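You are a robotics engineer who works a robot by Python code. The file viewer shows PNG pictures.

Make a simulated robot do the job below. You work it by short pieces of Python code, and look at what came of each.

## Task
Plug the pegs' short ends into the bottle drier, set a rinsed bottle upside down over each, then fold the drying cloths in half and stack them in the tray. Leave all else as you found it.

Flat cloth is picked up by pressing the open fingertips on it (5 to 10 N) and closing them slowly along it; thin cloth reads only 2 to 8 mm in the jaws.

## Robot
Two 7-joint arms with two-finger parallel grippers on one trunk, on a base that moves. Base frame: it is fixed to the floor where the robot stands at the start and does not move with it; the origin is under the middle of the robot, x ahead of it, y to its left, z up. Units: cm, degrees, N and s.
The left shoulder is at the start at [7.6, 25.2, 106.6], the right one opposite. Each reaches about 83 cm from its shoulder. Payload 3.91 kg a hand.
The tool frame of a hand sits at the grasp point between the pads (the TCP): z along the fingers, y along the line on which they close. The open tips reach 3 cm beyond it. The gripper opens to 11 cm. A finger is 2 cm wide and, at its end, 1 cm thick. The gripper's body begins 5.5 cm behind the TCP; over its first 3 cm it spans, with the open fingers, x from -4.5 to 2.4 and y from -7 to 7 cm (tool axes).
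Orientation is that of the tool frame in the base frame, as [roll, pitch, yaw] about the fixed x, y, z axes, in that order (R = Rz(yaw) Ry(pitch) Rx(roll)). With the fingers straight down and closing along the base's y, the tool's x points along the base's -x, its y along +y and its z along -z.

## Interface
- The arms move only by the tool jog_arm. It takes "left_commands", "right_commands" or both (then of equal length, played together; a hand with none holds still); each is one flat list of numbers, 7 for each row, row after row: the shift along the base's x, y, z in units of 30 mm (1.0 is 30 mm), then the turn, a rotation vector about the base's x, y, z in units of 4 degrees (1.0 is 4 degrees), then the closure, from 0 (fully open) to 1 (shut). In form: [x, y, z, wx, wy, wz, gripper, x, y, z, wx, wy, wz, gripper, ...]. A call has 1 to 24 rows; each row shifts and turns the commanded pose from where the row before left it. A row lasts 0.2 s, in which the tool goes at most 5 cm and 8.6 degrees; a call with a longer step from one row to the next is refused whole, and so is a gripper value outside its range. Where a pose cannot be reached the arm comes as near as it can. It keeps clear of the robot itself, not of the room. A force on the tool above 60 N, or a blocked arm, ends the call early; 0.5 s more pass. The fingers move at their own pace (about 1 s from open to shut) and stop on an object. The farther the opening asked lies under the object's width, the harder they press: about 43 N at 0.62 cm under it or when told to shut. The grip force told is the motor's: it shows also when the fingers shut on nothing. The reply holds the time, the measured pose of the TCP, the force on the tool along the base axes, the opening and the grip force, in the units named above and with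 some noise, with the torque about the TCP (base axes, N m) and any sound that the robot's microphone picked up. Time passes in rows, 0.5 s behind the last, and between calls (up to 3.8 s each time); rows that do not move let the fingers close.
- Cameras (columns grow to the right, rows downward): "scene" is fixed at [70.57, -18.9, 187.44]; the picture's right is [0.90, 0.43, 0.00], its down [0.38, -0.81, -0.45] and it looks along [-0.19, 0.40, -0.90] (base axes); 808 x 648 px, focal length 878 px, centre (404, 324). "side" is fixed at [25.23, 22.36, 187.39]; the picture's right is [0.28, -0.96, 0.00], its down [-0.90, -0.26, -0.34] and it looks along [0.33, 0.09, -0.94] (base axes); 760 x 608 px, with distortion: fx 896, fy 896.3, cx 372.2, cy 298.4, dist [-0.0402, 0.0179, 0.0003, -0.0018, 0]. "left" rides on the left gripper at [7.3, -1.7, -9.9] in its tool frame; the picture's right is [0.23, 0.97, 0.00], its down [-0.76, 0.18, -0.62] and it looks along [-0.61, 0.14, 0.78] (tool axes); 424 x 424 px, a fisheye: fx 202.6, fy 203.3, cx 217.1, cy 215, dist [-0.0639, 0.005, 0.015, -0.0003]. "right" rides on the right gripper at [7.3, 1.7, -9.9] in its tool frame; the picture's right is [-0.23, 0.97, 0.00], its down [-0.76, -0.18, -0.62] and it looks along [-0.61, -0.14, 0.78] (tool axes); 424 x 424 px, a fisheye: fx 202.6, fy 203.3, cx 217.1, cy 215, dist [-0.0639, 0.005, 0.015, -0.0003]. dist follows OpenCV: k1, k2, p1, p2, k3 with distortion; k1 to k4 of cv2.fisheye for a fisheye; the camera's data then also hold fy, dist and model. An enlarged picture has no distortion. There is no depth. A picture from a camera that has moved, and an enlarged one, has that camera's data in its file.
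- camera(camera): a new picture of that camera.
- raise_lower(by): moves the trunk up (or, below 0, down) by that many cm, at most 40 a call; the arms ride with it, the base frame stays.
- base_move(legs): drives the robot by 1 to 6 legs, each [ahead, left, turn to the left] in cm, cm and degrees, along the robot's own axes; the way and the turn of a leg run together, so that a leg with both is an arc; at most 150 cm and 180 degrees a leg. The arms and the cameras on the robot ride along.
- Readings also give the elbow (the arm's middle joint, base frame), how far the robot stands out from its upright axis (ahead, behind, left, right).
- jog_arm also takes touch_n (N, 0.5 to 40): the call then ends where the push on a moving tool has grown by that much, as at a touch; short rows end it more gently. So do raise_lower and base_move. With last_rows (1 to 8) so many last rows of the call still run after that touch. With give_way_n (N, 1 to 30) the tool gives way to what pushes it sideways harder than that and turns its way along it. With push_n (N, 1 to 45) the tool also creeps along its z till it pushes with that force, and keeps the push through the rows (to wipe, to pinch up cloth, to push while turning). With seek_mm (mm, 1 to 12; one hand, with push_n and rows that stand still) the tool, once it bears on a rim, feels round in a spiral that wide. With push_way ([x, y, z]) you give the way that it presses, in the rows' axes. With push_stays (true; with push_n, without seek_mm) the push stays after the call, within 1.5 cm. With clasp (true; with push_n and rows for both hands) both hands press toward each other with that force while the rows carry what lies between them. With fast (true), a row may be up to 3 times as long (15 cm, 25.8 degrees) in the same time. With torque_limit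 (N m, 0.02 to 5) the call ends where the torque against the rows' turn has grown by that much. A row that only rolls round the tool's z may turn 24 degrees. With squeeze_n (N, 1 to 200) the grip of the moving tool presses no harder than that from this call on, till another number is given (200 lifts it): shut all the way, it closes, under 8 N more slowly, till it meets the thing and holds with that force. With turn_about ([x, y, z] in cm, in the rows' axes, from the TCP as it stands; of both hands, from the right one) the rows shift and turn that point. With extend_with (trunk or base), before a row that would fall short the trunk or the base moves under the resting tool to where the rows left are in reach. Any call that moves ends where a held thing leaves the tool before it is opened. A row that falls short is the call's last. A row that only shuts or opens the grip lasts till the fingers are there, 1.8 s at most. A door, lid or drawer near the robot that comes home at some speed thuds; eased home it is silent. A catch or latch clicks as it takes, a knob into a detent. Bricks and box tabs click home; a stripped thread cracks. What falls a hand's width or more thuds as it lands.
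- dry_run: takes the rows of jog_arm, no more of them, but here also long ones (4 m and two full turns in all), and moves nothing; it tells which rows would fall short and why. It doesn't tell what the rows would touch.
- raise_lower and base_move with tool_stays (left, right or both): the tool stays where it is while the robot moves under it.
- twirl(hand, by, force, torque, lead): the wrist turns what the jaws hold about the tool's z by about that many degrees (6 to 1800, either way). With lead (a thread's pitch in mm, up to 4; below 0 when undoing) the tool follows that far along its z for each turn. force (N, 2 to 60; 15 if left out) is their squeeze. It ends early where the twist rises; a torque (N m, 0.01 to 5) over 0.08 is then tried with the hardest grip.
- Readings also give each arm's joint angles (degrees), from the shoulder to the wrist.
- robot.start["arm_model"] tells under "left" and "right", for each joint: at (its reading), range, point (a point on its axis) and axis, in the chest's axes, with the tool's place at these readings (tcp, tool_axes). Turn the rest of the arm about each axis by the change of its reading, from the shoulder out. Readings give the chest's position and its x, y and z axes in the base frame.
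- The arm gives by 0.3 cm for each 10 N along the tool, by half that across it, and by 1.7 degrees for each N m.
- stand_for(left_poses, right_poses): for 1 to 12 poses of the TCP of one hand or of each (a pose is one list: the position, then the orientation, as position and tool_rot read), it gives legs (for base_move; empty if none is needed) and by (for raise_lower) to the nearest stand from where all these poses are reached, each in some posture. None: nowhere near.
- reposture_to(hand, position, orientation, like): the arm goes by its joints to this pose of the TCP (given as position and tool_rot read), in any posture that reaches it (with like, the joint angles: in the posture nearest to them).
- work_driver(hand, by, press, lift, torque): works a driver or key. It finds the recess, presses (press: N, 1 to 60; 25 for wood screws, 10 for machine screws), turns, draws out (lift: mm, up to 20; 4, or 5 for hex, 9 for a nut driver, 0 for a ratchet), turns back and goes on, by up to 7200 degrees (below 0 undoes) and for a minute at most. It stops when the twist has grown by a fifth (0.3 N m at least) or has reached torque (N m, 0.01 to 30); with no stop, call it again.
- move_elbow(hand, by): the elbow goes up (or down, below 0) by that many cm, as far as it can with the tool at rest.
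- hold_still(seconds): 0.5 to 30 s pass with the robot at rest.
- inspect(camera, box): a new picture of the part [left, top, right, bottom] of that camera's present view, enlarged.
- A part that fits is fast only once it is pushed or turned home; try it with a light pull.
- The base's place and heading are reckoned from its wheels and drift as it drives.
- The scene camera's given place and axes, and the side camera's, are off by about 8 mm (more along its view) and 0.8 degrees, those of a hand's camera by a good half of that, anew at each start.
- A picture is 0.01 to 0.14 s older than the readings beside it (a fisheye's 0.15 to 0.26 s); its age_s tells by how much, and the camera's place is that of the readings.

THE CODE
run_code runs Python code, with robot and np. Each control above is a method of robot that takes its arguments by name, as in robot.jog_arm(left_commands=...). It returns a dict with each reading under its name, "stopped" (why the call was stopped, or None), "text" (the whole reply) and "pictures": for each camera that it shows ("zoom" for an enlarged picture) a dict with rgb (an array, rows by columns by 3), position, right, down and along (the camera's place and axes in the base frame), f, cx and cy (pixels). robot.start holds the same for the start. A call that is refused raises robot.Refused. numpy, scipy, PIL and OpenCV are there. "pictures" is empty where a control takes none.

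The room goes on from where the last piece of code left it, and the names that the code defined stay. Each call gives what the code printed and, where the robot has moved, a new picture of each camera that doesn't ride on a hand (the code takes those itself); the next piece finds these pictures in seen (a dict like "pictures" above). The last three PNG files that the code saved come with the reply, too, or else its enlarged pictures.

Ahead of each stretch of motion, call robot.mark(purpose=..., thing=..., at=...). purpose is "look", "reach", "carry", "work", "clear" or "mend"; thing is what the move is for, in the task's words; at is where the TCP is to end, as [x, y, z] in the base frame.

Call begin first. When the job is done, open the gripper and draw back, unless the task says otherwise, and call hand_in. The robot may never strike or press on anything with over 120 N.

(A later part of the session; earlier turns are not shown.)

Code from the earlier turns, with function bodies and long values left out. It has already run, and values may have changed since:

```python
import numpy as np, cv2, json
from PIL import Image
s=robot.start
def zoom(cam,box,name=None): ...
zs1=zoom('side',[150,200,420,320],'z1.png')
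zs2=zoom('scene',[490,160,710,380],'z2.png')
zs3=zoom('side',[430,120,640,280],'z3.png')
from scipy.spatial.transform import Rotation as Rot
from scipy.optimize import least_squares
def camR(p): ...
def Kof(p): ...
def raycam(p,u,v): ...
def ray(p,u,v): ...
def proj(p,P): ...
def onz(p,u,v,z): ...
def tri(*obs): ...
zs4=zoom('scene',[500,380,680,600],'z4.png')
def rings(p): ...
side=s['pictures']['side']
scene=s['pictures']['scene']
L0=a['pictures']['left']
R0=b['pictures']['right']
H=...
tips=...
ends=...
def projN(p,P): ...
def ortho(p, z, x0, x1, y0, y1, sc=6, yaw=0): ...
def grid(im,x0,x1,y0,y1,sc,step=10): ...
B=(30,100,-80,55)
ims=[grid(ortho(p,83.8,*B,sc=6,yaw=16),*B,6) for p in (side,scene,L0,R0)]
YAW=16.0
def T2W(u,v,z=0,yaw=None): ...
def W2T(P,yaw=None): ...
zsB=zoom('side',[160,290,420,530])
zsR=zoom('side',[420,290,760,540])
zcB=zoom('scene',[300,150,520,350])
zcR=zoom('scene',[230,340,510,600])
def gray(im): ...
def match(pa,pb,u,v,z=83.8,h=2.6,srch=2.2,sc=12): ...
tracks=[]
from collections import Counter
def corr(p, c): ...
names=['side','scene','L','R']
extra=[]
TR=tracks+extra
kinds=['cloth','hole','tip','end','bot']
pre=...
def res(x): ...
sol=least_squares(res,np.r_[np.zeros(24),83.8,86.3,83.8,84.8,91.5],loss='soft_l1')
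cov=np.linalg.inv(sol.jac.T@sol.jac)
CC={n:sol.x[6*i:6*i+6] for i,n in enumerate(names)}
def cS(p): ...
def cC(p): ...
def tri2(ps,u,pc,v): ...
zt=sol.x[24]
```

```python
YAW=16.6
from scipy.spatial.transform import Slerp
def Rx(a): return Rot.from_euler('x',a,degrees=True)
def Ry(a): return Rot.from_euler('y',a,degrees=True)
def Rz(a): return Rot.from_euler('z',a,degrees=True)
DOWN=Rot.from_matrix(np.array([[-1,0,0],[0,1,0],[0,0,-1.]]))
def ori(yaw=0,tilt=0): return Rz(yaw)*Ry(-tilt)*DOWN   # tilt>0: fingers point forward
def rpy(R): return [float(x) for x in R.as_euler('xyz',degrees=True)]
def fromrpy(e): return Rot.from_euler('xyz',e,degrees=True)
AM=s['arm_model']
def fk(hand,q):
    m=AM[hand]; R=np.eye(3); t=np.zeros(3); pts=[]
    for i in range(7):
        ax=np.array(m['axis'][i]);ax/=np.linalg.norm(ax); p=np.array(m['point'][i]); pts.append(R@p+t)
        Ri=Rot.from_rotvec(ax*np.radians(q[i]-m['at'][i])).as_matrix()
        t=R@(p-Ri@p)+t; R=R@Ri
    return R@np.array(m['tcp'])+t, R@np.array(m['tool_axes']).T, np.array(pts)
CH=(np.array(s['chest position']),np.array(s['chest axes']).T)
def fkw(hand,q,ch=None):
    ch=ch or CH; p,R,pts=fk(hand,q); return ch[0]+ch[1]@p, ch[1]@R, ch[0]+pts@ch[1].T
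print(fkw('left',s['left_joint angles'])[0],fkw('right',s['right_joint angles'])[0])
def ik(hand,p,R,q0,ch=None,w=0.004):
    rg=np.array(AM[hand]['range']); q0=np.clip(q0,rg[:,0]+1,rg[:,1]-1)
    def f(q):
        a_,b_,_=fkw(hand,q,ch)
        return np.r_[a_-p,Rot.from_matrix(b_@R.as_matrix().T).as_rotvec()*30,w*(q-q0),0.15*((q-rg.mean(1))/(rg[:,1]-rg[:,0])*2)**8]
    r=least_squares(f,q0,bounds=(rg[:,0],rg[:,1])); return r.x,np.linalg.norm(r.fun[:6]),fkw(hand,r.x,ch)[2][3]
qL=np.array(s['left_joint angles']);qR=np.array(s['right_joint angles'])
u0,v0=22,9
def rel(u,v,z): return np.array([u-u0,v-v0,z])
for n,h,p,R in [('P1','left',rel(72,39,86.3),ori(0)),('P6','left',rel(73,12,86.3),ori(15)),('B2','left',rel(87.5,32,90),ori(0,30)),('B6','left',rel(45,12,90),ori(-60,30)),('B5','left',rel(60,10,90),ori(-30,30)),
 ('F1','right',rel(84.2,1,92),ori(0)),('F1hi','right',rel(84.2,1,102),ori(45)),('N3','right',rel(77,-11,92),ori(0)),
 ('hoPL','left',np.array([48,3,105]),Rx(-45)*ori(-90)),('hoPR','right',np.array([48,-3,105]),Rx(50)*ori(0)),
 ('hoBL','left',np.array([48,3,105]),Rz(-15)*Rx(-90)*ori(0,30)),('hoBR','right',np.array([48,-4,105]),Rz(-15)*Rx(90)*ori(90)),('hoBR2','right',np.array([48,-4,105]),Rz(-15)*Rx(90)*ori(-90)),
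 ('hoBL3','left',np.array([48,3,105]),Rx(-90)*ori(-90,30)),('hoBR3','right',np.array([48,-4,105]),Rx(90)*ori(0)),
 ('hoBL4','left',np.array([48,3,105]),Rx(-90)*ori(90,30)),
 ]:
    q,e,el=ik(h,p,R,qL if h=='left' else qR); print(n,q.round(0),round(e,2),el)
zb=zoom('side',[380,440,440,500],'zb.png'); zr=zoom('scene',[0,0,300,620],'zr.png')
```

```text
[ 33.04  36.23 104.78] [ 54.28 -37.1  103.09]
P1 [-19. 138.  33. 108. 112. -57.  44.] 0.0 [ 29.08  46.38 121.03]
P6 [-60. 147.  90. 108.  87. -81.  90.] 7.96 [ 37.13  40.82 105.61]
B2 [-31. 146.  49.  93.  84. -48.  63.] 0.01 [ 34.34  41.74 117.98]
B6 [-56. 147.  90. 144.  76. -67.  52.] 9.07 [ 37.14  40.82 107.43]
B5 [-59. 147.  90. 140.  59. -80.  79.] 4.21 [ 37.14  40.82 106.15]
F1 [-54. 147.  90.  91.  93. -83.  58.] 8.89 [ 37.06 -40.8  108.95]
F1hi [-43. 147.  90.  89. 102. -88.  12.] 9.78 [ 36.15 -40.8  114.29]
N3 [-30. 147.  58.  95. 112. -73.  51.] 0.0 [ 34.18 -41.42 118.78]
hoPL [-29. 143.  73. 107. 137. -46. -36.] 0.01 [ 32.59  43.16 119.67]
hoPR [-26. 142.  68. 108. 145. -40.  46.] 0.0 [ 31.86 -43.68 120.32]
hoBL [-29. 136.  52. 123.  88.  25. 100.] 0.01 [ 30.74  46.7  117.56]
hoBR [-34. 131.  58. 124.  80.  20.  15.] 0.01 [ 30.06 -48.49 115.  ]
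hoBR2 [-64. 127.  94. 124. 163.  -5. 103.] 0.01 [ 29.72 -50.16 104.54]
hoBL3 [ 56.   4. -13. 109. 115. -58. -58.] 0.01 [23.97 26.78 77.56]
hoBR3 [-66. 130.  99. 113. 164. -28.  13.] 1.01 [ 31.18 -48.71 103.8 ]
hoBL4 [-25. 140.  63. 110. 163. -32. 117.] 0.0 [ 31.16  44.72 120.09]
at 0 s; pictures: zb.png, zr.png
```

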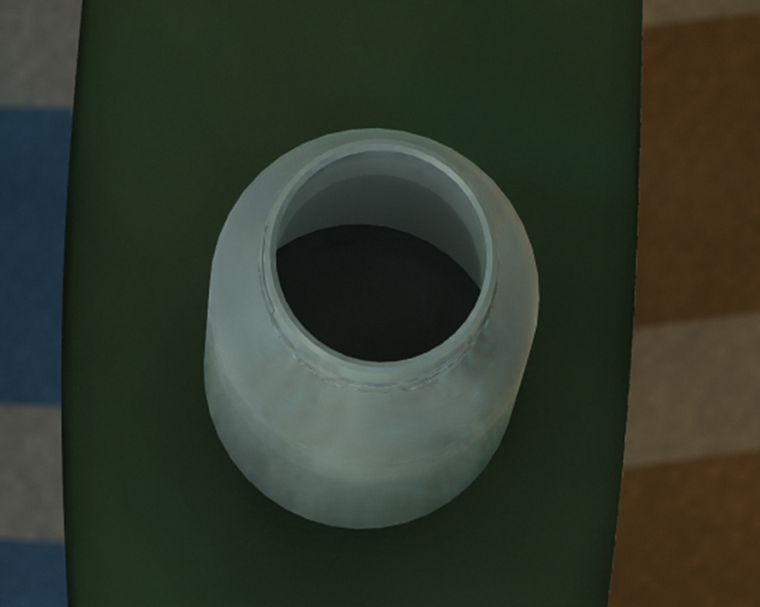

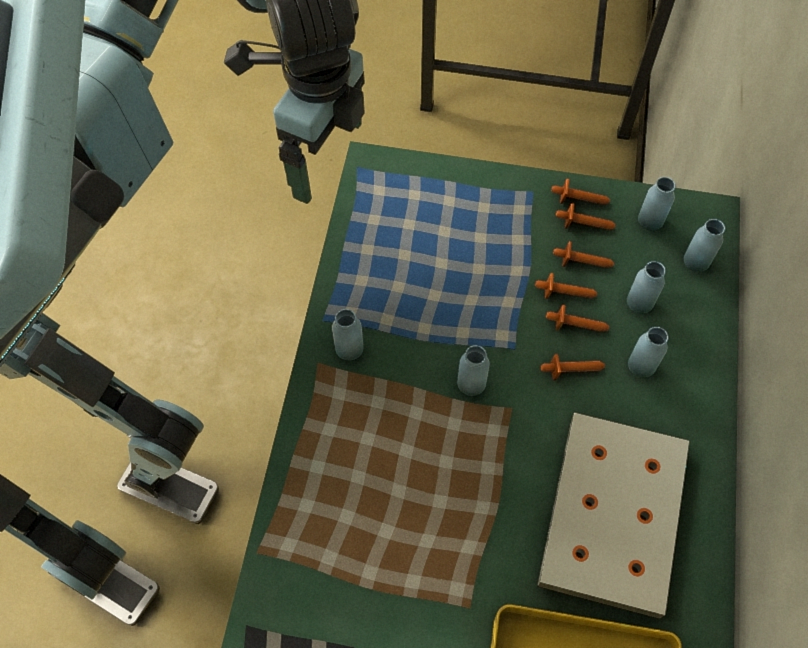

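```python
qB=np.array([120,30,-90,90,90,-70,45.])
cases=[('P1','left',rel(72,39,86.3),ori(0)),('P6','left',rel(73,12,86.3),ori(15)),('B2','left',rel(87.5,32,90),ori(0,30)),('B4','left',rel(81,15,90),ori(0,30)),('B6','left',rel(45,12,90),ori(-60,30)),('B5','left',rel(60,10,90),ori(-30,30)),
 ('F1','right',rel(84.2,1,92),ori(0)),('F1hi','right',rel(84.2,1,102),ori(45)),('N3','right',rel(77,-11,92),ori(0)),
 ('hoPL','left',np.array([48,3,105]),Rx(-45)*ori(-90)),('hoPR','right',np.array([48,-3,105]),Rx(50)*ori(0)),
 ('hoBL','left',np.array([48,3,105]),Rz(15)*Rx(-90)*ori(0,30)),('hoBR','right',np.array([48,-4,105]),Rz(-15)*Rx(90)*ori(90)),('hoBR2','right',np.array([48,-4,105]),Rz(-15)*Rx(90)*ori(-90)),
 ('hoBL3','left',np.array([48,3,105]),Rx(-90)*ori(-90,30)),('hoBR3','right',np.array([48,-4,105]),Rx(90)*ori(0))]
for n,h,p,R in cases:
    q,e,el=ik(h,p,R,qB); print(n,q.round(0),round(e,2),el)
def rows_to(p0,R0_,p1,R1,g=0):
    return list((np.array(p1)-np.array(p0))/3)+list(np.degrees((R1*R0_.inv()).as_rotvec())/4)+[g]
for n,h,p,R in cases[:9]:
    r=robot.dry_run(**{h+'_commands':[float(x) for x in rows_to(s[h+'_position'],fromrpy(s[h+'_tool_rot']),p,R)]})
    print(n,r['text'])
```

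```text
P1 [124.  57. -95. 108.  90. -86.  50.] 0.0 [ 28.05  51.62 107.24]
P6 [125.  17. -97.  92.  93. -84.  90.] 0.0 [ 40.32  31.82 108.2 ]
B2 [124.  42. -94.  93.  67. -70.  56.] 0.0 [ 34.45  45.07 107.61]
B4 [125.  22. -95.  99.  63. -80.  80.] 0.0 [ 39.46  35.14 108.34]
B6 [131.  14. -94. 144.  72. -74.  74.] 6.97 [ 40.22  30.34 111.81]
B5 [123.  22. -91. 136.  60. -86.  85.] 0.01 [ 39.54  35.04 106.9 ]
F1 [128.  13. -93.  64.  96. -91.  51.] 0.0 [ 40.5  -29.93 110.11]
F1hi [ 137.   11.  -90.   58.  101. -100.    3.] 0.01 [ 39.79 -28.38 115.04]
N3 [130.  39. -94.  95.  96. -91.  56.] 0.0 [ 35.2  -43.67 110.38]
hoPL [118.  35. -65. 107. 108. -70. -18.] 0.0 [ 36.34  42.24 106.14]
hoPR [123.  39. -72. 108. 114. -60.  68.] 0.0 [ 35.17 -44.04 107.92]
hoBL [ 61.  13. -28. 138.  26. -62. 103.] 0.01 [26.   31.56 79.49]
hoBR [ 88.  47. -53. 124.  98. -23. -20.] 0.01 [ 29.06 -47.74  94.48]
hoBR2 [113.  53. -83. 124. 147.  -6. 119.] 0.01 [ 29.67 -50.11 103.63]
hoBL3 [ 57.   5. -15. 109. 117. -56. -59.] 0.01 [24.13 27.61 77.71]
hoBR3 [ 87.  41. -47. 113. 127. -40.  41.] 0.0 [ 30.46 -45.33  92.91]
P1 every row is in reach
P6 left hand would fall short: row 1 (row 1: joint 2 at its end (1 is at the shoulder); short by 10.9 cm and 3.0 degrees; another posture of the arm reaches the last pose; with extend_with the robot looks for a place from which the rows are in reach)
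B2 every row is in reach
B4 left hand would fall short: row 1 (row 1: joint 2 at its end (1 is at the shoulder); short by 7.9 cm and 5.0 degrees; another posture of the arm reaches the last pose; with extend_with the robot looks for a place from which the rows are in reach)
B6 left hand would fall short: row 1 (row 1: joint 4 at its end (1 is at the shoulder); short by 29.1 cm and 51.0 degrees; the last pose is in reach with the trunk moved by 15.0 cm; with extend_with the robot looks for a place from which the rows are in reach)
B5 left hand would fall short: row 1 (row 1: joint 4 at its end (1 is at the shoulder); short by 18.0 cm and 20.0 degrees; another posture of the arm reaches the last pose; with extend_with the robot looks for a place from which the rows are in reach)
F1 right hand would fall short: row 1 (row 1: joint 2 at its end (1 is at the shoulder); short by 13.2 cm and 0.0 degrees; another posture of the arm reaches the last pose; with extend_with the robot looks for a place from which the rows are in reach)
F1hi right hand would fall short: row 1 (row 1: joint 2 at its end (1 is at the shoulder); short by 13.6 cm and 20.0 degrees; another posture of the arm reaches the last pose; with extend_with the robot looks for a place from which the rows are in reach)
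N3 every row is in reach
at 0 s; pictures: scene, side
```

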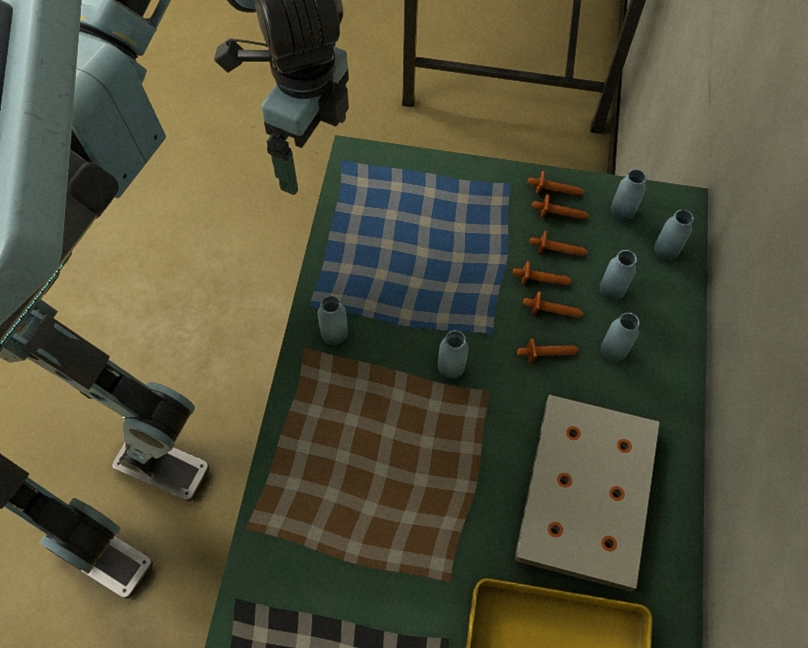

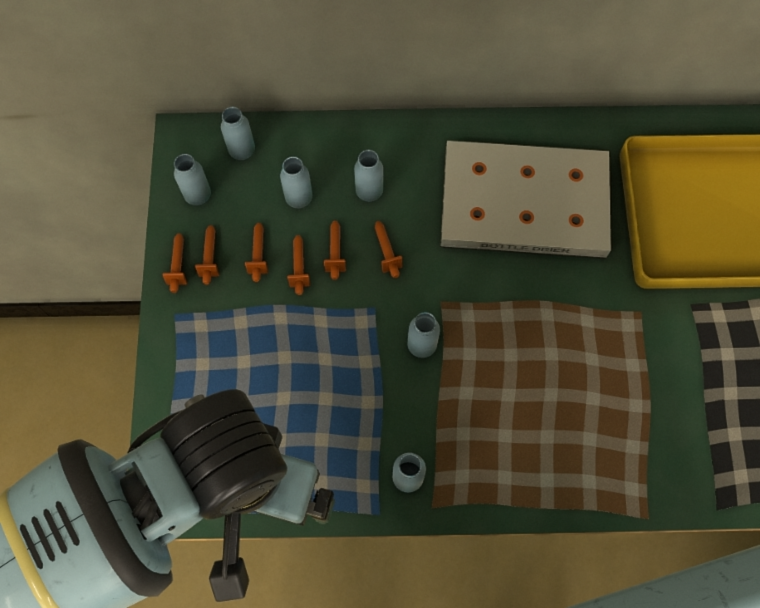

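```python
print({k:v for k,v in r.items() if k not in('pictures','text')})
def jac(hand,q,ch=None):
    ch=ch or CH; m=AM[hand]; R=np.eye(3); t=np.zeros(3); pts=[];axs=[]
    for i in range(7):
        ax=np.array(m['axis'][i]);ax/=np.linalg.norm(ax); p=np.array(m['point'][i]); pts.append(R@p+t); axs.append(R@ax)
        Ri=Rot.from_rotvec(ax*np.radians(q[i]-m['at'][i])).as_matrix(); t=R@(p-Ri@p)+t; R=R@Ri
    tcp=R@np.array(m['tcp'])+t; pts=np.array(pts);axs=np.array(axs)
    J=np.r_[ch[1]@np.cross(axs,tcp-pts).T,30*ch[1]@axs.T]*np.pi/180
    return ch[0]+ch[1]@tcp,ch[1]@R@np.array(m['tool_axes']).T,J,ch[0]+ch[1]@pts[3]
def track(hand,q,p1,R1,n=10,ch=None,k=0.03):
    rg=np.array(AM[hand]['range']); p0,R0_,_,_=jac(hand,q,ch); R0_=Rot.from_matrix(R0_); rv=(R1*R0_.inv()).as_rotvec(); qs=[q];els=[];errs=[]
    for i in range(1,n+1):
        pt=p0+(p1-p0)*i/n; Rt=(Rot.from_rotvec(rv*i/n)*R0_).as_matrix()
        for it in range(3):
            p,R,J,el=jac(hand,q,ch); e=np.r_[pt-p,30*Rot.from_matrix(Rt@R.T).as_rotvec()]
            Jp=J.T@np.linalg.inv(J@J.T+1e-4*np.eye(6)); g=-k*((q-rg.mean(1))/(rg[:,1]-rg[:,0])*2)**5*100
            q=np.clip(q+Jp@e+(np.eye(7)-Jp@J)@g,rg[:,0],rg[:,1])
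        qs.append(q);els.append(el);errs.append(np.linalg.norm(e))
    return np.array(qs),np.array(els),max(errs)
u0,v0=20,9
for h,p,R in (('left',rel(80,25,100),ori(0,25)),('right',rel(80,-5,103),ori(45,0))):
    q,_,_=ik(h,p,R,qB); print(h,q.round(0))
    sg=1 if h=='left' else -1
    for th in (0,25):
      if h=='right': q,_,_=ik(h,p,ori(45,th),qB)
      for gam in (-90,-45,0,45,90):
        for zz in (-15,15):
          Rh=Rz(zz)*Ry(gam)*Rx(-90*sg)*ori(0,25 if h=='left' else th)
          if h=='left' and th==0: continue
          qs,els,er=track(h,q,np.array([53,3*sg,107]),Rh)
          print(h,th,gam,zz,qs[-1].round(0),'trav',np.abs(np.diff(qs,axis=0)).sum().round(0),'elz',els[:,2].min().round(0),round(er,2))
```

```text
{'stopped': None, 'every row is in reach': ''}
left [136.  35. -91.  98.  80. -84.  63.]
left 25 -90 -15 [ 79.  17. -31.  87. 144. -63. -69.] trav 519.0 elz 86.0 0.33
left 25 -90 15 [ 86.  39. -58. 109.  12.  17.  60.] trav 332.0 elz 92.0 0.01
left 25 -45 -15 [ 78.  28. -37. 102. 134. -39. -16.] trav 362.0 elz 88.0 0.03
left 25 -45 15 [ 80.  37. -50. 122.  11. -13.  99.] trav 328.0 elz 89.0 0.01
left 25 0 -15 [ 94.  40. -53. 109. 119. -31.  50.] trav 212.0 elz 96.0 0.0
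left 25 0 15 [ 93.  40. -56. 127.  27. -37. 136.] trav 303.0 elz 95.0 0.01
left 25 45 -15 [108.  39. -61. 102. 120. -48.  96.] trav 185.0 elz 102.0 0.0
left 25 45 15 [111.  43. -65. 121.  62. -41. 162.] trav 268.0 elz 103.0 0.02
left 25 90 -15 [116.  32. -67.  86. 135. -68. 126.] trav 232.0 elz 105.0 0.0
left 25 90 15 [120.  43. -73. 109. 105. -41. 168.] trav 266.0 elz 107.0 0.02
right [ 138.   22.  -90.   71.  102. -101.    5.]
right 0 -90 -15 [ 95.  42. -55. 112. 108. -25. -29.] trav 272.0 elz 96.0 0.03
right 0 -90 15 [ 94.  27. -44.  87. 136. -66. -59.] trav 279.0 elz 94.0 0.0
right 0 -45 -15 [ 97.  42. -58. 112. 111. -24.  15.] trav 241.0 elz 97.0 0.0
right 0 -45 15 [ 96.  28. -48.  87. 140. -64. -16.] trav 213.0 elz 95.0 0.0
right 0 0 -15 [101.  44. -63. 112. 117. -20.  55.] trav 287.0 elz 99.0 0.01
right 0 0 15 [ 99.  31. -53.  87. 144. -62.  25.] trav 211.0 elz 97.0 0.0
right 0 45 -15 [107.  46. -70. 112. 127. -16.  92.] trav 346.0 elz 101.0 0.04
right 0 45 15 [102.  33. -59.  87. 150. -60.  67.] trav 284.0 elz 98.0 0.01
right 0 90 -15 [112.  47. -77. 112. 140. -13. 127.] trav 438.0 elz 101.0 0.09
right 0 90 15 [106.  34. -65.  87. 156. -58. 108.] trav 390.0 elz 100.0 0.28
right 25 -90 -15 [ 69.  23. -32. 109. 123. -27. -62.] trav 363.0 elz 83.0 0.09
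right 25 -90 15 [ 78.  17. -31.  87. 143. -64. -69.] trav 340.0 elz 86.0 0.01
right 25 -45 -15 [ 74.  32. -43. 122.  34. -15.  72.] trav 345.0 elz 87.0 0.08
right 25 -45 15 [ 79.  29. -39. 102. 136. -38. -17.] trav 241.0 elz 88.0 0.0
right 25 0 -15 [ 90.  38. -53. 127.  29. -38. 133.] trav 383.0 elz 94.0 0.07
right 25 0 15 [ 97.  41. -57. 109. 123. -29.  47.] trav 201.0 elz 97.0 0.0
right 25 45 -15 [117.  45. -73. 121.  61. -37. 166.] trav 331.0 elz 105.0 0.05
right 25 45 15 [112.  41. -67. 102. 125. -45.  94.] trav 220.0 elz 103.0 0.0
right 25 90 -15 [128.  44. -83. 109. 112. -35. 165.] trav 321.0 elz 108.0 0.03
right 25 90 15 [120.  33. -72.  86. 139. -66. 123.] trav 273.0 elz 107.0 0.01
at 0 s; pictures: none, as the robot has not moved
```

```python
ST={}
def upd(r):
    global CH
    for k,v in r.items():
        if k not in('pictures',): ST[k]=v
    if 'chest position' in r: CH=(np.array(r['chest position']),np.array(r['chest axes']).T)
    return r
upd(s)
robot.mark(purpose='reach',thing='pegs',at=[33,36,112.7])
r=upd(robot.raise_lower(by=8)); print(r['text'])
```

```text
t: 1.6
left_position: [33.04, 36.26, 112.63]
left_tool_rot: [179.8, -0.2, -179.9]
left_force: [-0.2, -0.3, -0.1]
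left_wrist_torque: [0.03, -0.01, 0.0]
left_width: 10.99
left_gripper_force: 0.2
left_joint angles: [30.0, 119.0, 15.6, 127.6, 124.7, -87.1, 39.7]
left_elbow: [7.79, 53.9, 131.59]
right_position: [54.36, -37.05, 110.89]
right_tool_rot: [-179.8, 0.3, -179.7]
right_force: [0.2, 0.0, -0.2]
right_wrist_torque: [0.01, 0.03, -0.01]
right_width: 10.99
right_gripper_force: 0.0
right_joint angles: [-15.5, 137.3, 38.5, 83.5, 124.9, -81.9, 22.2]
right_elbow: [24.9, -46.4, 132.38]
trunk travel left (down, up): [-41.0, 10.5]
robot x, y, heading: [0.31, 0.21, -0.2]
stands out: [59.0, 29.0, 62.0, 54.0]
chest position: [4.39, 0.01, 115.51]
chest axes: [[0.8996, 0.0, -0.4367], [0.0, 1.0, 0.0], [0.4367, 0.0, 0.8996]]
at 2 s; pictures: scene, side
```

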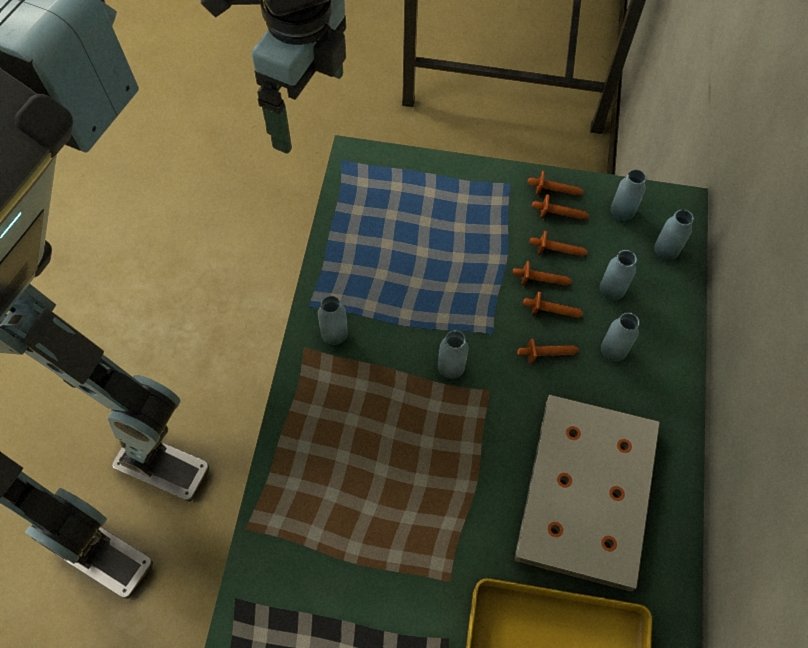

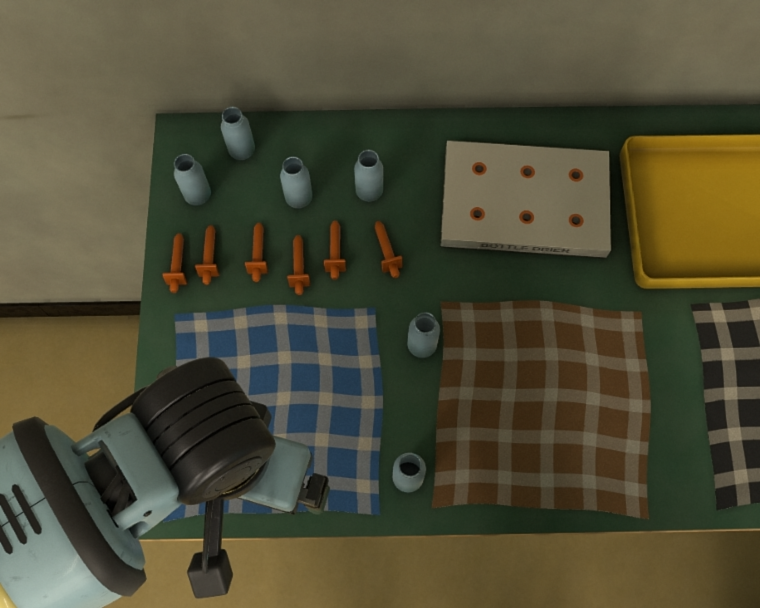

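```python
def cam(n): return robot.camera(camera=n)['pictures'][n]
L1=cam('left');R1=cam('right')
Image.fromarray(np.hstack([cv2.resize(L1['rgb'],(848,848),interpolation=cv2.INTER_CUBIC),cv2.resize(R1['rgb'],(848,848),interpolation=cv2.INTER_CUBIC)])).save('lr.png')
REF={}
REF['sP1']=zoom('side',[155,200,285,304]);REF['sP2']=zoom('side',[280,200,410,304]);REF['cP1']=zoom('scene',[495,160,630,268]);REF['cP2']=zoom('scene',[495,258,630,366])
REF['sB1']=zoom('side',[160,95,320,223]);REF['sB2']=zoom('side',[270,110,400,214]);REF['cB1']=zoom('scene',[580,155,720,267]);REF['cB2']=zoom('scene',[560,240,710,368])
REF['sB5']=zoom('side',[360,295,490,399]);REF['sB6']=zoom('side',[345,420,475,524]);REF['cB56']=zoom('scene',[305,270,485,400])
REF['sT']=zoom('side',[560,120,760,300]);REF['cT']=zoom('scene',[440,500,680,648])
u0,v0=21,9
tg={'left':(np.array([48,14,104.]),ori(8)),'right':(np.array([52,-18,106.]),ori(0))}
likes={}
for h in tg:
    q1,e,el=ik(h,*tg[h],np.array([115,35,-85,95,90,-80,55.])); likes[h]=q1; q0=np.array(ST[h+'_joint angles']); print(h,q1.round(0),e,el)
    for t in np.linspace(0,1,7):
        p,R,pts=fkw(h,q0+(q1-q0)*t); print('  ',p.round(0),pts[3].round(0),R[:,2])
Image.fromarray(np.hstack([REF['sT']['rgb'][:600],REF['cT']['rgb'][:600]])).save('t.png')
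```

```text
left [126.  35. -88. 104. 100. -95.  78.] 0.0014253743164575974 [ 34.78  41.72 119.79]
   [ 33.  36. 113.] [  8.  54. 132.] [-0.  0. -1.]
   [ 34.  40. 110.] [  6.  57. 124.] [ 0.05 -0.2  -0.98]
   [ 37.  39. 106.] [  9.  59. 116.] [ 0.06 -0.38 -0.92]
   [ 41.  34. 104.] [ 15.  57. 111.] [ 0.   -0.47 -0.88]
   [ 44.  27. 103.] [ 23.  54. 110.] [-0.08 -0.44 -0.89]
   [ 46.  19. 103.] [ 30.  48. 113.] [-0.1  -0.28 -0.96]
   [ 48.  14. 104.] [ 35.  42. 120.] [ 0. -0. -1.]
right [127.  37. -88.  95. 100. -98.  60.] 0.0010310504737038684 [ 34.09 -42.69 120.27]
   [ 54. -37. 111.] [ 25. -46. 132.] [ 0.01 -0.   -1.  ]
   [ 47. -53. 113.] [ 14. -53. 131.] [ 0.09  0.04 -1.  ]
   [ 41. -58. 107.] [  8. -58. 123.] [ 0.12  0.22 -0.97]
   [ 42. -53.  99.] [ 10. -58. 113.] [ 0.08  0.42 -0.9 ]
   [ 47. -41.  97.] [ 18. -56. 108.] [-0.04  0.5  -0.86]
   [ 51. -28. 100.] [ 28. -50. 111.] [-0.12  0.36 -0.93]
   [ 52. -18. 106.] [ 34. -43. 120.] [ 0. -0. -1.]
at 2 s; pictures: lr.png, t.png
```

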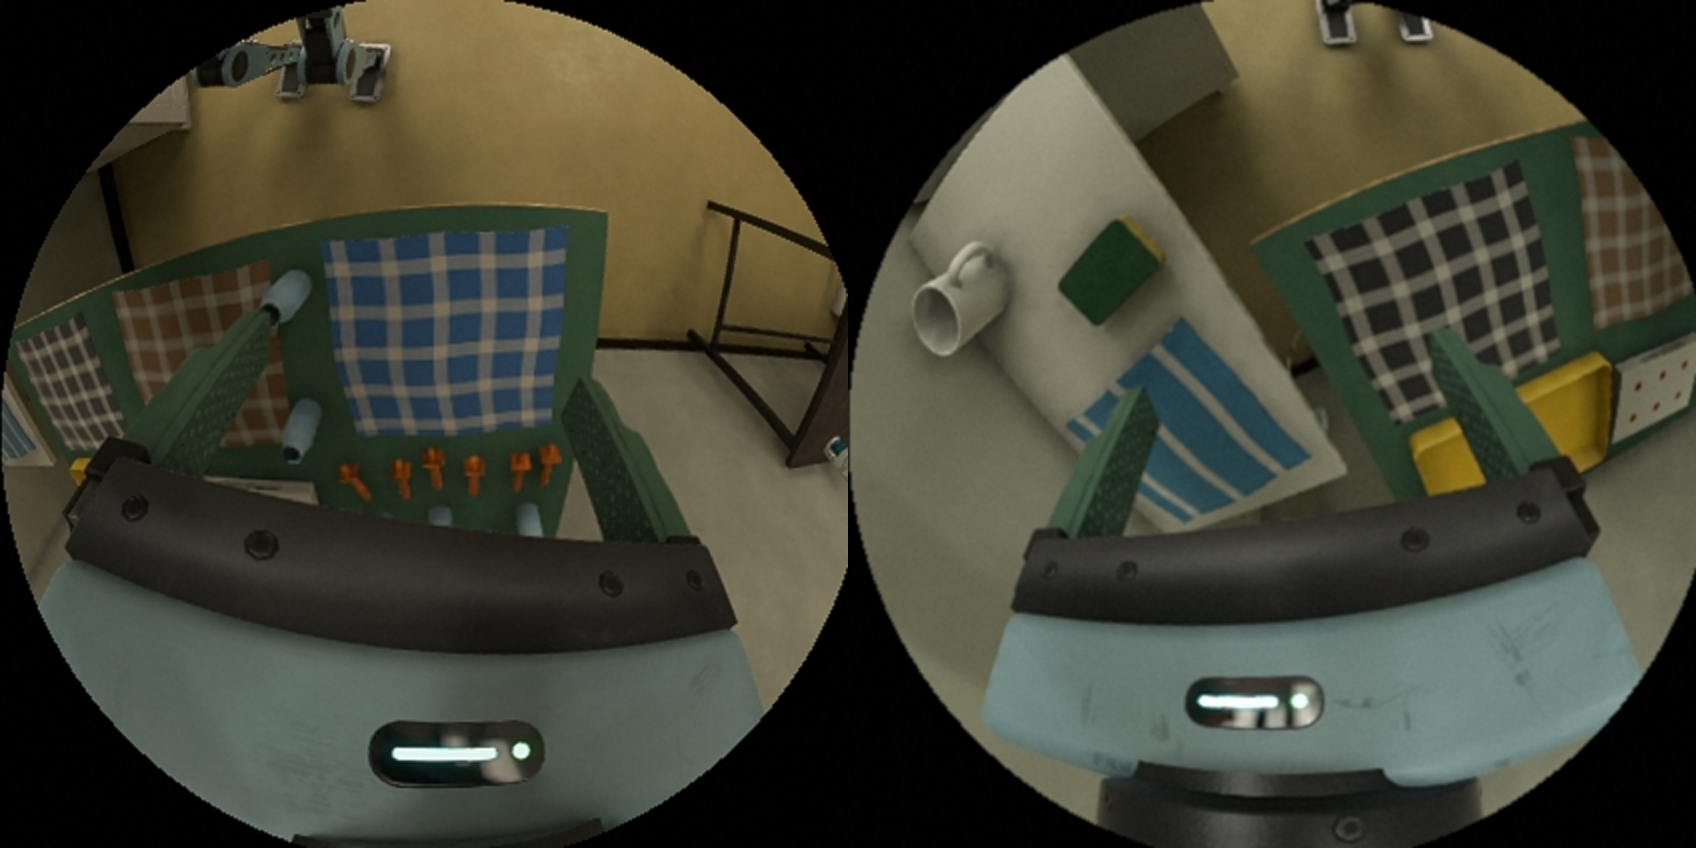

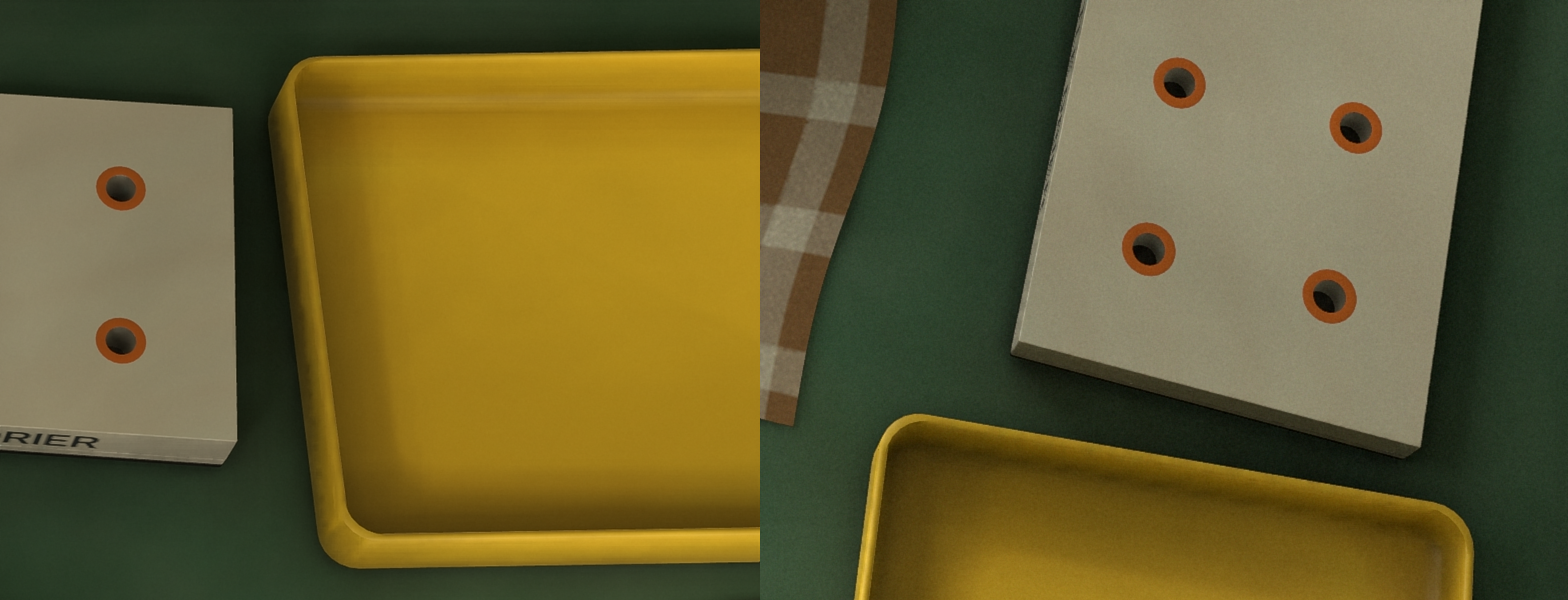

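```python
def leg_to(u,v,hd=None):
    hd=YAW if hd is None else hd
    x,y,h=ST['robot x, y, heading']; d=T2W(u,v)[:2]-[x,y]; th=hd-h; a_=np.radians(h+th/2); k=np.sinc(np.radians(th)/2/np.pi)
    return [float((d[0]*np.cos(a_)+d[1]*np.sin(a_))/k),float((-d[0]*np.sin(a_)+d[1]*np.cos(a_))/k),float(th)]
lg=leg_to(21,9); print(lg)
robot.mark(purpose='reach',thing='pegs',at=[float(x) for x in T2W(54,45,112.6)])
r=upd(robot.base_move(legs=[lg])); print(r['text']); print(W2T(ST['robot x, y, heading']))
```

```text
[19.19186621802472, 11.849961085788216, 16.8]
t: 3.7
left_position: [37.91, 58.72, 112.68]
left_tool_rot: [179.9, -0.1, -162.9]
left_force: [0.5, 0.6, -0.5]
left_wrist_torque: [-0.07, 0.06, -0.01]
left_width: 10.99
left_gripper_force: 0.1
left_joint angles: [30.2, 118.9, 15.6, 127.6, 124.7, -87.2, 39.7]
left_elbow: [8.59, 68.2, 131.62]
right_position: [79.64, -5.17, 111.0]
right_tool_rot: [-179.8, 0.4, -162.8]
right_force: [0.2, 0.1, 0.0]
right_wrist_torque: [-0.01, 0.03, 0.01]
right_width: 10.99
right_gripper_force: 0.1
right_joint angles: [-15.4, 137.3, 38.5, 83.5, 124.9, -82.0, 22.2]
right_elbow: [54.21, -22.8, 132.39]
trunk travel left (down, up): [-40.9, 10.5]
robot x, y, heading: [17.15, 14.5, 16.8]
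stands out: [59.0, 29.0, 62.0, 54.0]
chest position: [21.05, 15.69, 115.49]
chest axes: [[0.8605, 0.262, -0.4368], [-0.2914, 0.9566, -0.0004], [0.4178, 0.1276, 0.8995]]
[20.58  9.   16.8 ]
at 4 s; pictures: scene, side
```

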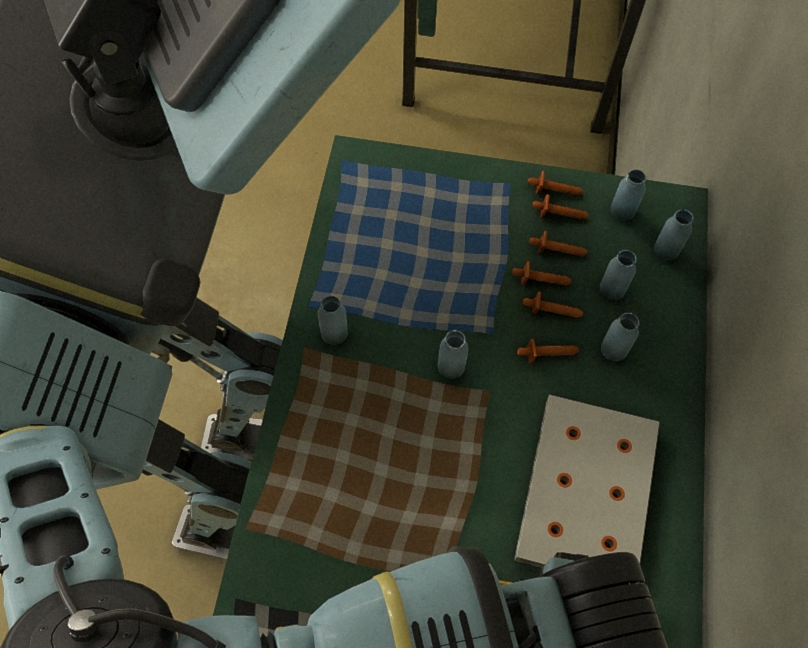

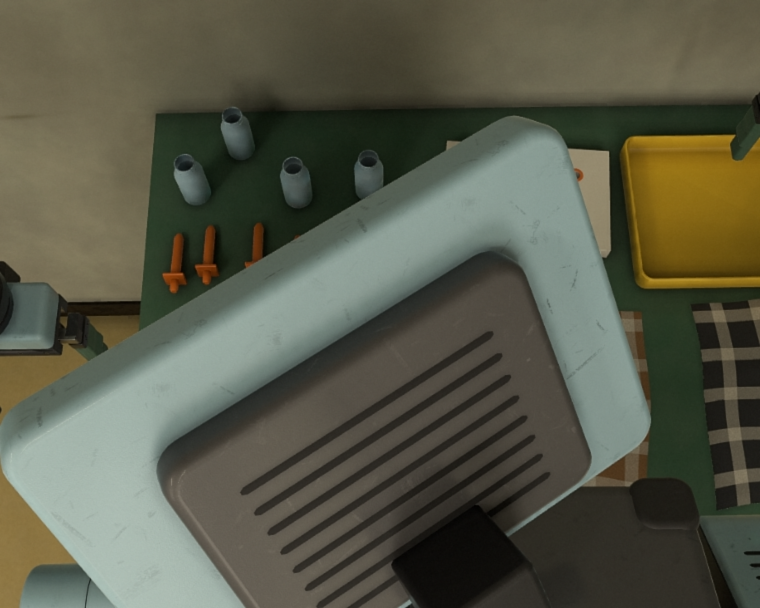

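```python
def pos(h): return W2T(ST[h+'_position'])
def rot(h): return Rz(-YAW)*fromrpy(ST[h+'_tool_rot'])
def Wp(p): return [float(x) for x in T2W(*p)]
def Wr(R): return rpy(Rz(YAW)*R)
def qof(h): return np.array(ST[h+'_joint angles'])
def mark(pu,th,p): robot.mark(purpose=pu,thing=th,at=Wp(p))
def show(hs=('left','right')):
    for h in hs: print(h,pos(h),'z',rot(h).as_matrix()[:,2],'w',ST[h+'_width'],'gf',ST[h+'_gripper_force'],'F',W2T(ST[h+'_force']),'q',qof(h).round(0),'el',W2T(ST[h+'_elbow']).round(0))
    print('stopped',ST.get('stopped'),'chest',W2T(CH[0]),'t',ST['t'])
for h,p,R in (('left',(69,17,102),ori(10)),('right',(74,-8,106),ori(0))):
    q1,e,el=ik(h,T2W(*p),Rz(YAW)*R,np.array([115,35,-85,95,90,-80,55.])); print(q1.round(0),e)
    mark('reach','peg' if h=='left' else 'bottle drier',p)
    r=upd(robot.reposture_to(hand=h,position=Wp(p),orientation=Wr(R),like=[float(x) for x in q1])); show([h]); print(r['text'][-200:])
L2=cam('left');R2=cam('right')
def both(a_,b_,name='lr.png'): Image.fromarray(np.hstack([cv2.resize(x['rgb'],(848,848),interpolation=cv2.INTER_CUBIC) for x in (a_,b_)])).save(name)
both(L2,R2)
```

```text
[124.  25. -89.  98.  98. -93.  83.] 0.0015186359272183613
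left [ 69.06  16.98 102.01] z [-0.  0. -1.] w 10.99 gf 0.1 F [ 0.07 -0.12 -0.2 ] q [122.  24. -87.  98.  96. -95.  84.] el [ 57.  45. 118.]
stopped None chest [ 24.6    8.98 115.64] t 8.0
, y, heading: [17.17, 14.52, 16.9]
stands out: [59.0, 29.0, 42.0, 54.0]
chest position: [21.01, 15.63, 115.64]
chest axes: [[0.8615, 0.2626, -0.4346], [-0.2915, 0.9566, 0.0], [0.4157, 0.1267, 0.9006]]
[127.  34. -88.  91.  99. -98.  58.] 0.0011375830523332575
right [ 74.03  -8.   106.07] z [ 0.  0. -1.] w 10.99 gf 0.0 F [0.05 0.51 0.2 ] q [ 125.   34.  -85.   91.   98. -100.   58.] el [ 56. -32. 119.]
stopped None chest [ 24.59   8.99 115.52] t 14.3
x, y, heading: [17.17, 14.52, 16.8]
stands out: [59.0, 29.0, 42.0, 48.0]
chest position: [21.0, 15.64, 115.52]
chest axes: [[0.8607, 0.2623, -0.4363], [-0.2915, 0.9566, 0.0], [0.4173, 0.1271, 0.8998]]
at 14 s; pictures: scene, side, lr.png
```

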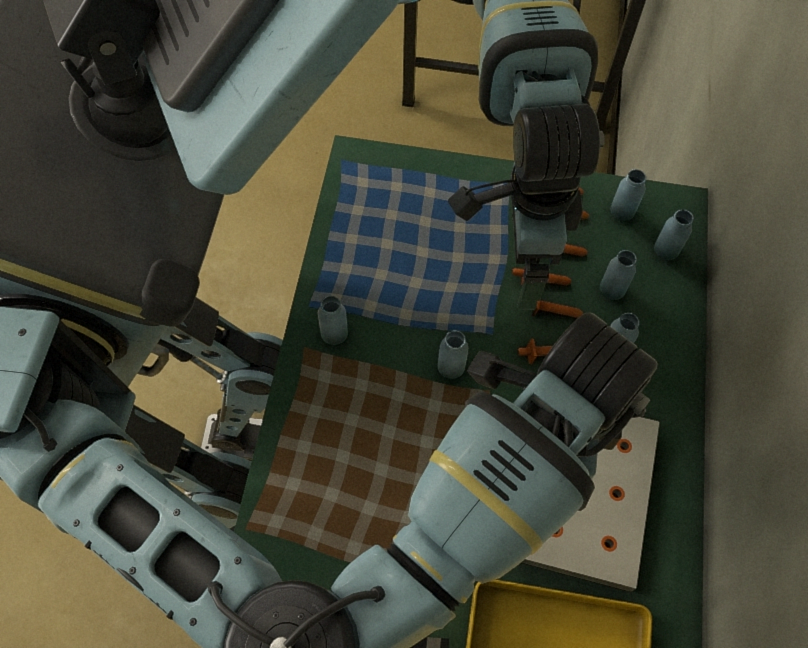

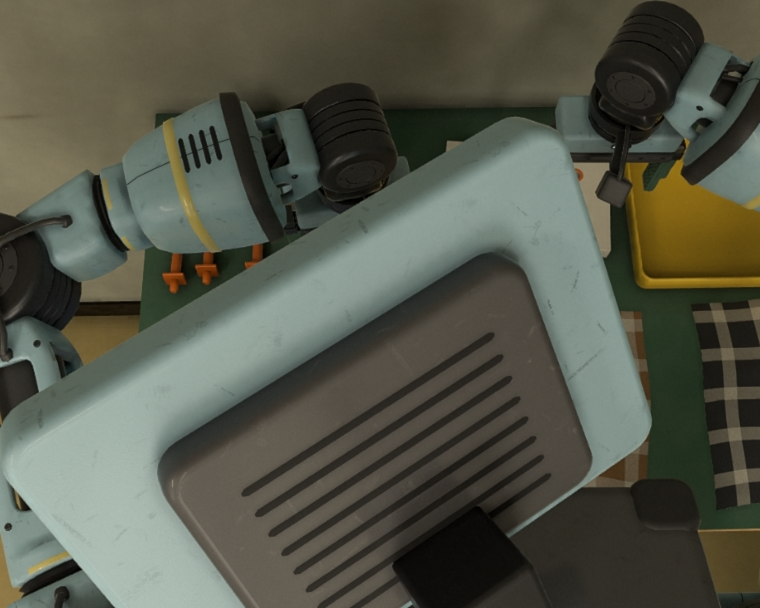

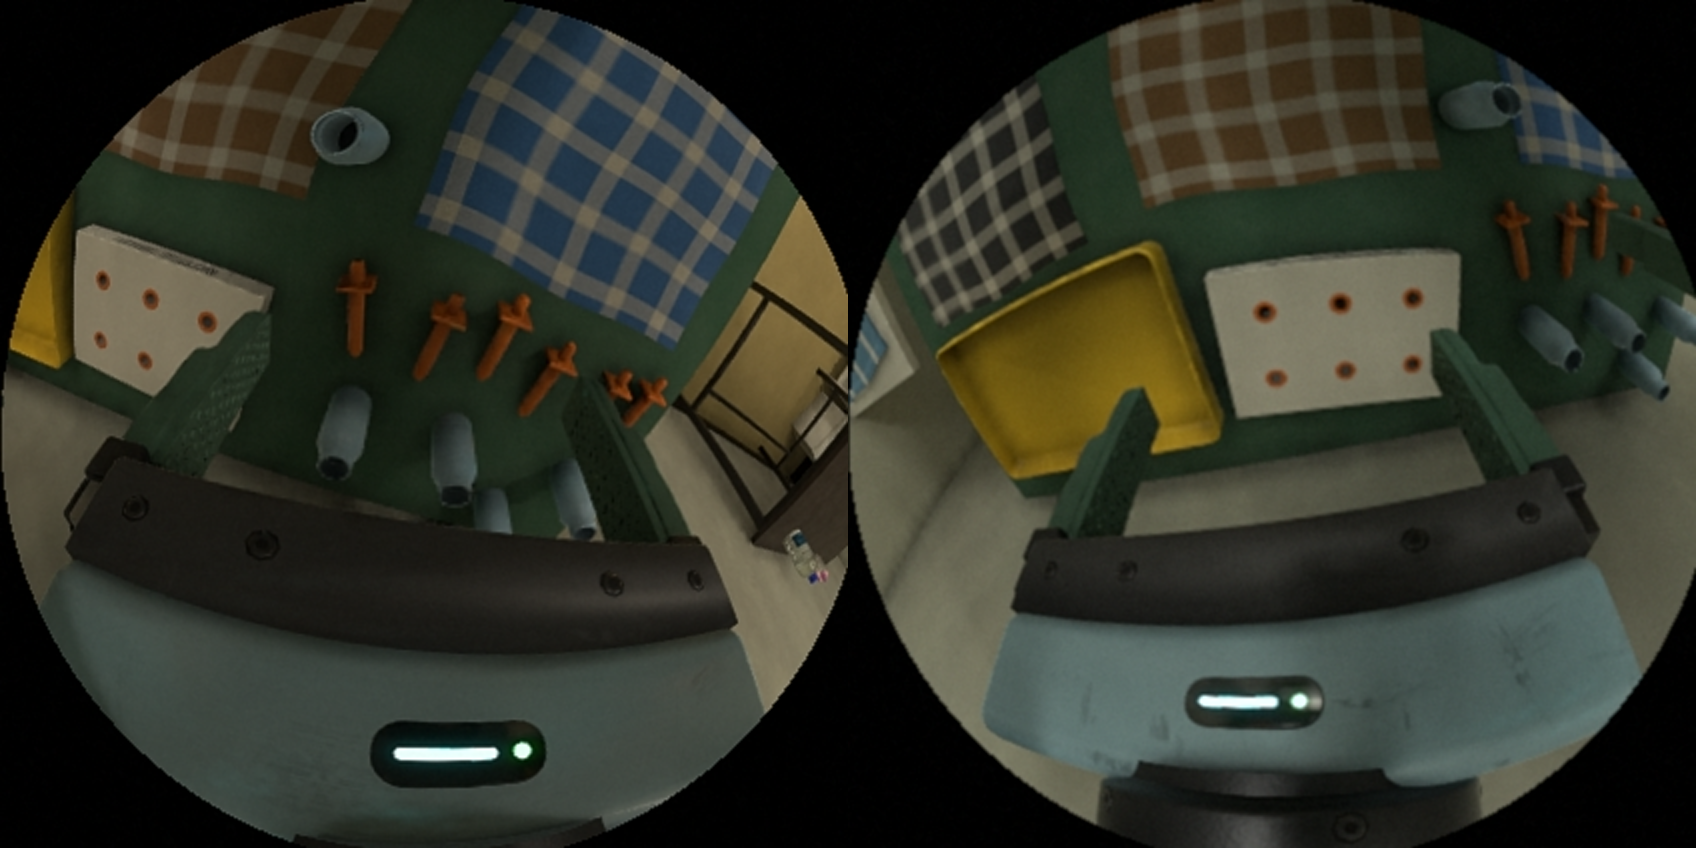

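```python
def toolframe(h): return np.array(ST[h+'_position']),fromrpy(ST[h+'_tool_rot']).as_matrix()
def snap(h,box=None):
    r=robot.inspect(camera=h,box=box) if box else robot.camera(camera=h)
    p=dict(r['pictures']['zoom' if box else h]); p['hand']=h
    if h in('left','right'):
        if h+'_position' in r: upd(r)
        p['tool']=toolframe(h); p['width']=ST[h+'_width']
    return p
def draw(p,pts,col=(255,255,0),im=None,r_=3):
    im=p['rgb'].copy() if im is None else im
    for q in np.atleast_2d(proj(p,np.array(pts))):
        if np.all(np.abs(q)<5000): cv2.circle(im,(int(round(q[0]*16)),int(round(q[1]*16))),r_*16,col,1,cv2.LINE_AA,4)
    return im
def fingerpts(p):
    o,R=p['tool']; w=p['width']/2
    return [o+R@np.array([x,sg*(w+t),z]) for sg in(1,-1) for x in(-1,1) for t,z in((0,3),(1,3),(0,0),(0,-3))]
fz={}
for h,boxes in(('left',([85,135,165,215],[255,170,335,250])),('right',([105,175,185,255],[265,145,345,225]))):
    for i,bx in enumerate(boxes): fz[h,i]=snap(h,bx)
print(fz['left',0]['rgb'].shape,{k:v for k,v in fz['left',0].items() if k!='rgb'})
print(robot.inspect(camera='left',box=[85,135,165,215]).keys())
def up(im,k=2): return cv2.resize(im,None,fx=k,fy=k,interpolation=cv2.INTER_CUBIC)
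def bright(im,g=0.6): return (255*(im/255.)**g).astype(np.uint8)
for h in('left','right'):
    Image.fromarray(np.hstack([up(draw(fz[h,i],fingerpts(fz[h,i]),im=bright(fz[h,i]['rgb']),r_=2)) for i in(0,1)])).save(h+'_f.png')
```

```text
(424, 424, 3) {'position': array([ 55.51,  31.27, 111.91]), 'right': array([-0.64,  0.77,  0.  ]), 'down': array([0.6 , 0.5 , 0.62]), 'along': array([ 0.48,  0.4 , -0.78]), 'f': 709.3, 'cx': 611.1, 'cy': 396.3, 'age_s': 0.213, 'hand': 'left', 'tool': (array([ 61.3 ,  36.  , 102.03]), array([[-0.89, -0.45, -0.  ],
       [-0.45,  0.89, -0.  ],
       [ 0.  , -0.  , -1.  ]])), 'width': 10.99}
dict_keys(['stopped', 'text', '3.50 times; it has an f, cx and cy of its own', 'pictures'])
at 14 s; pictures: left_f.png, right_f.png
```

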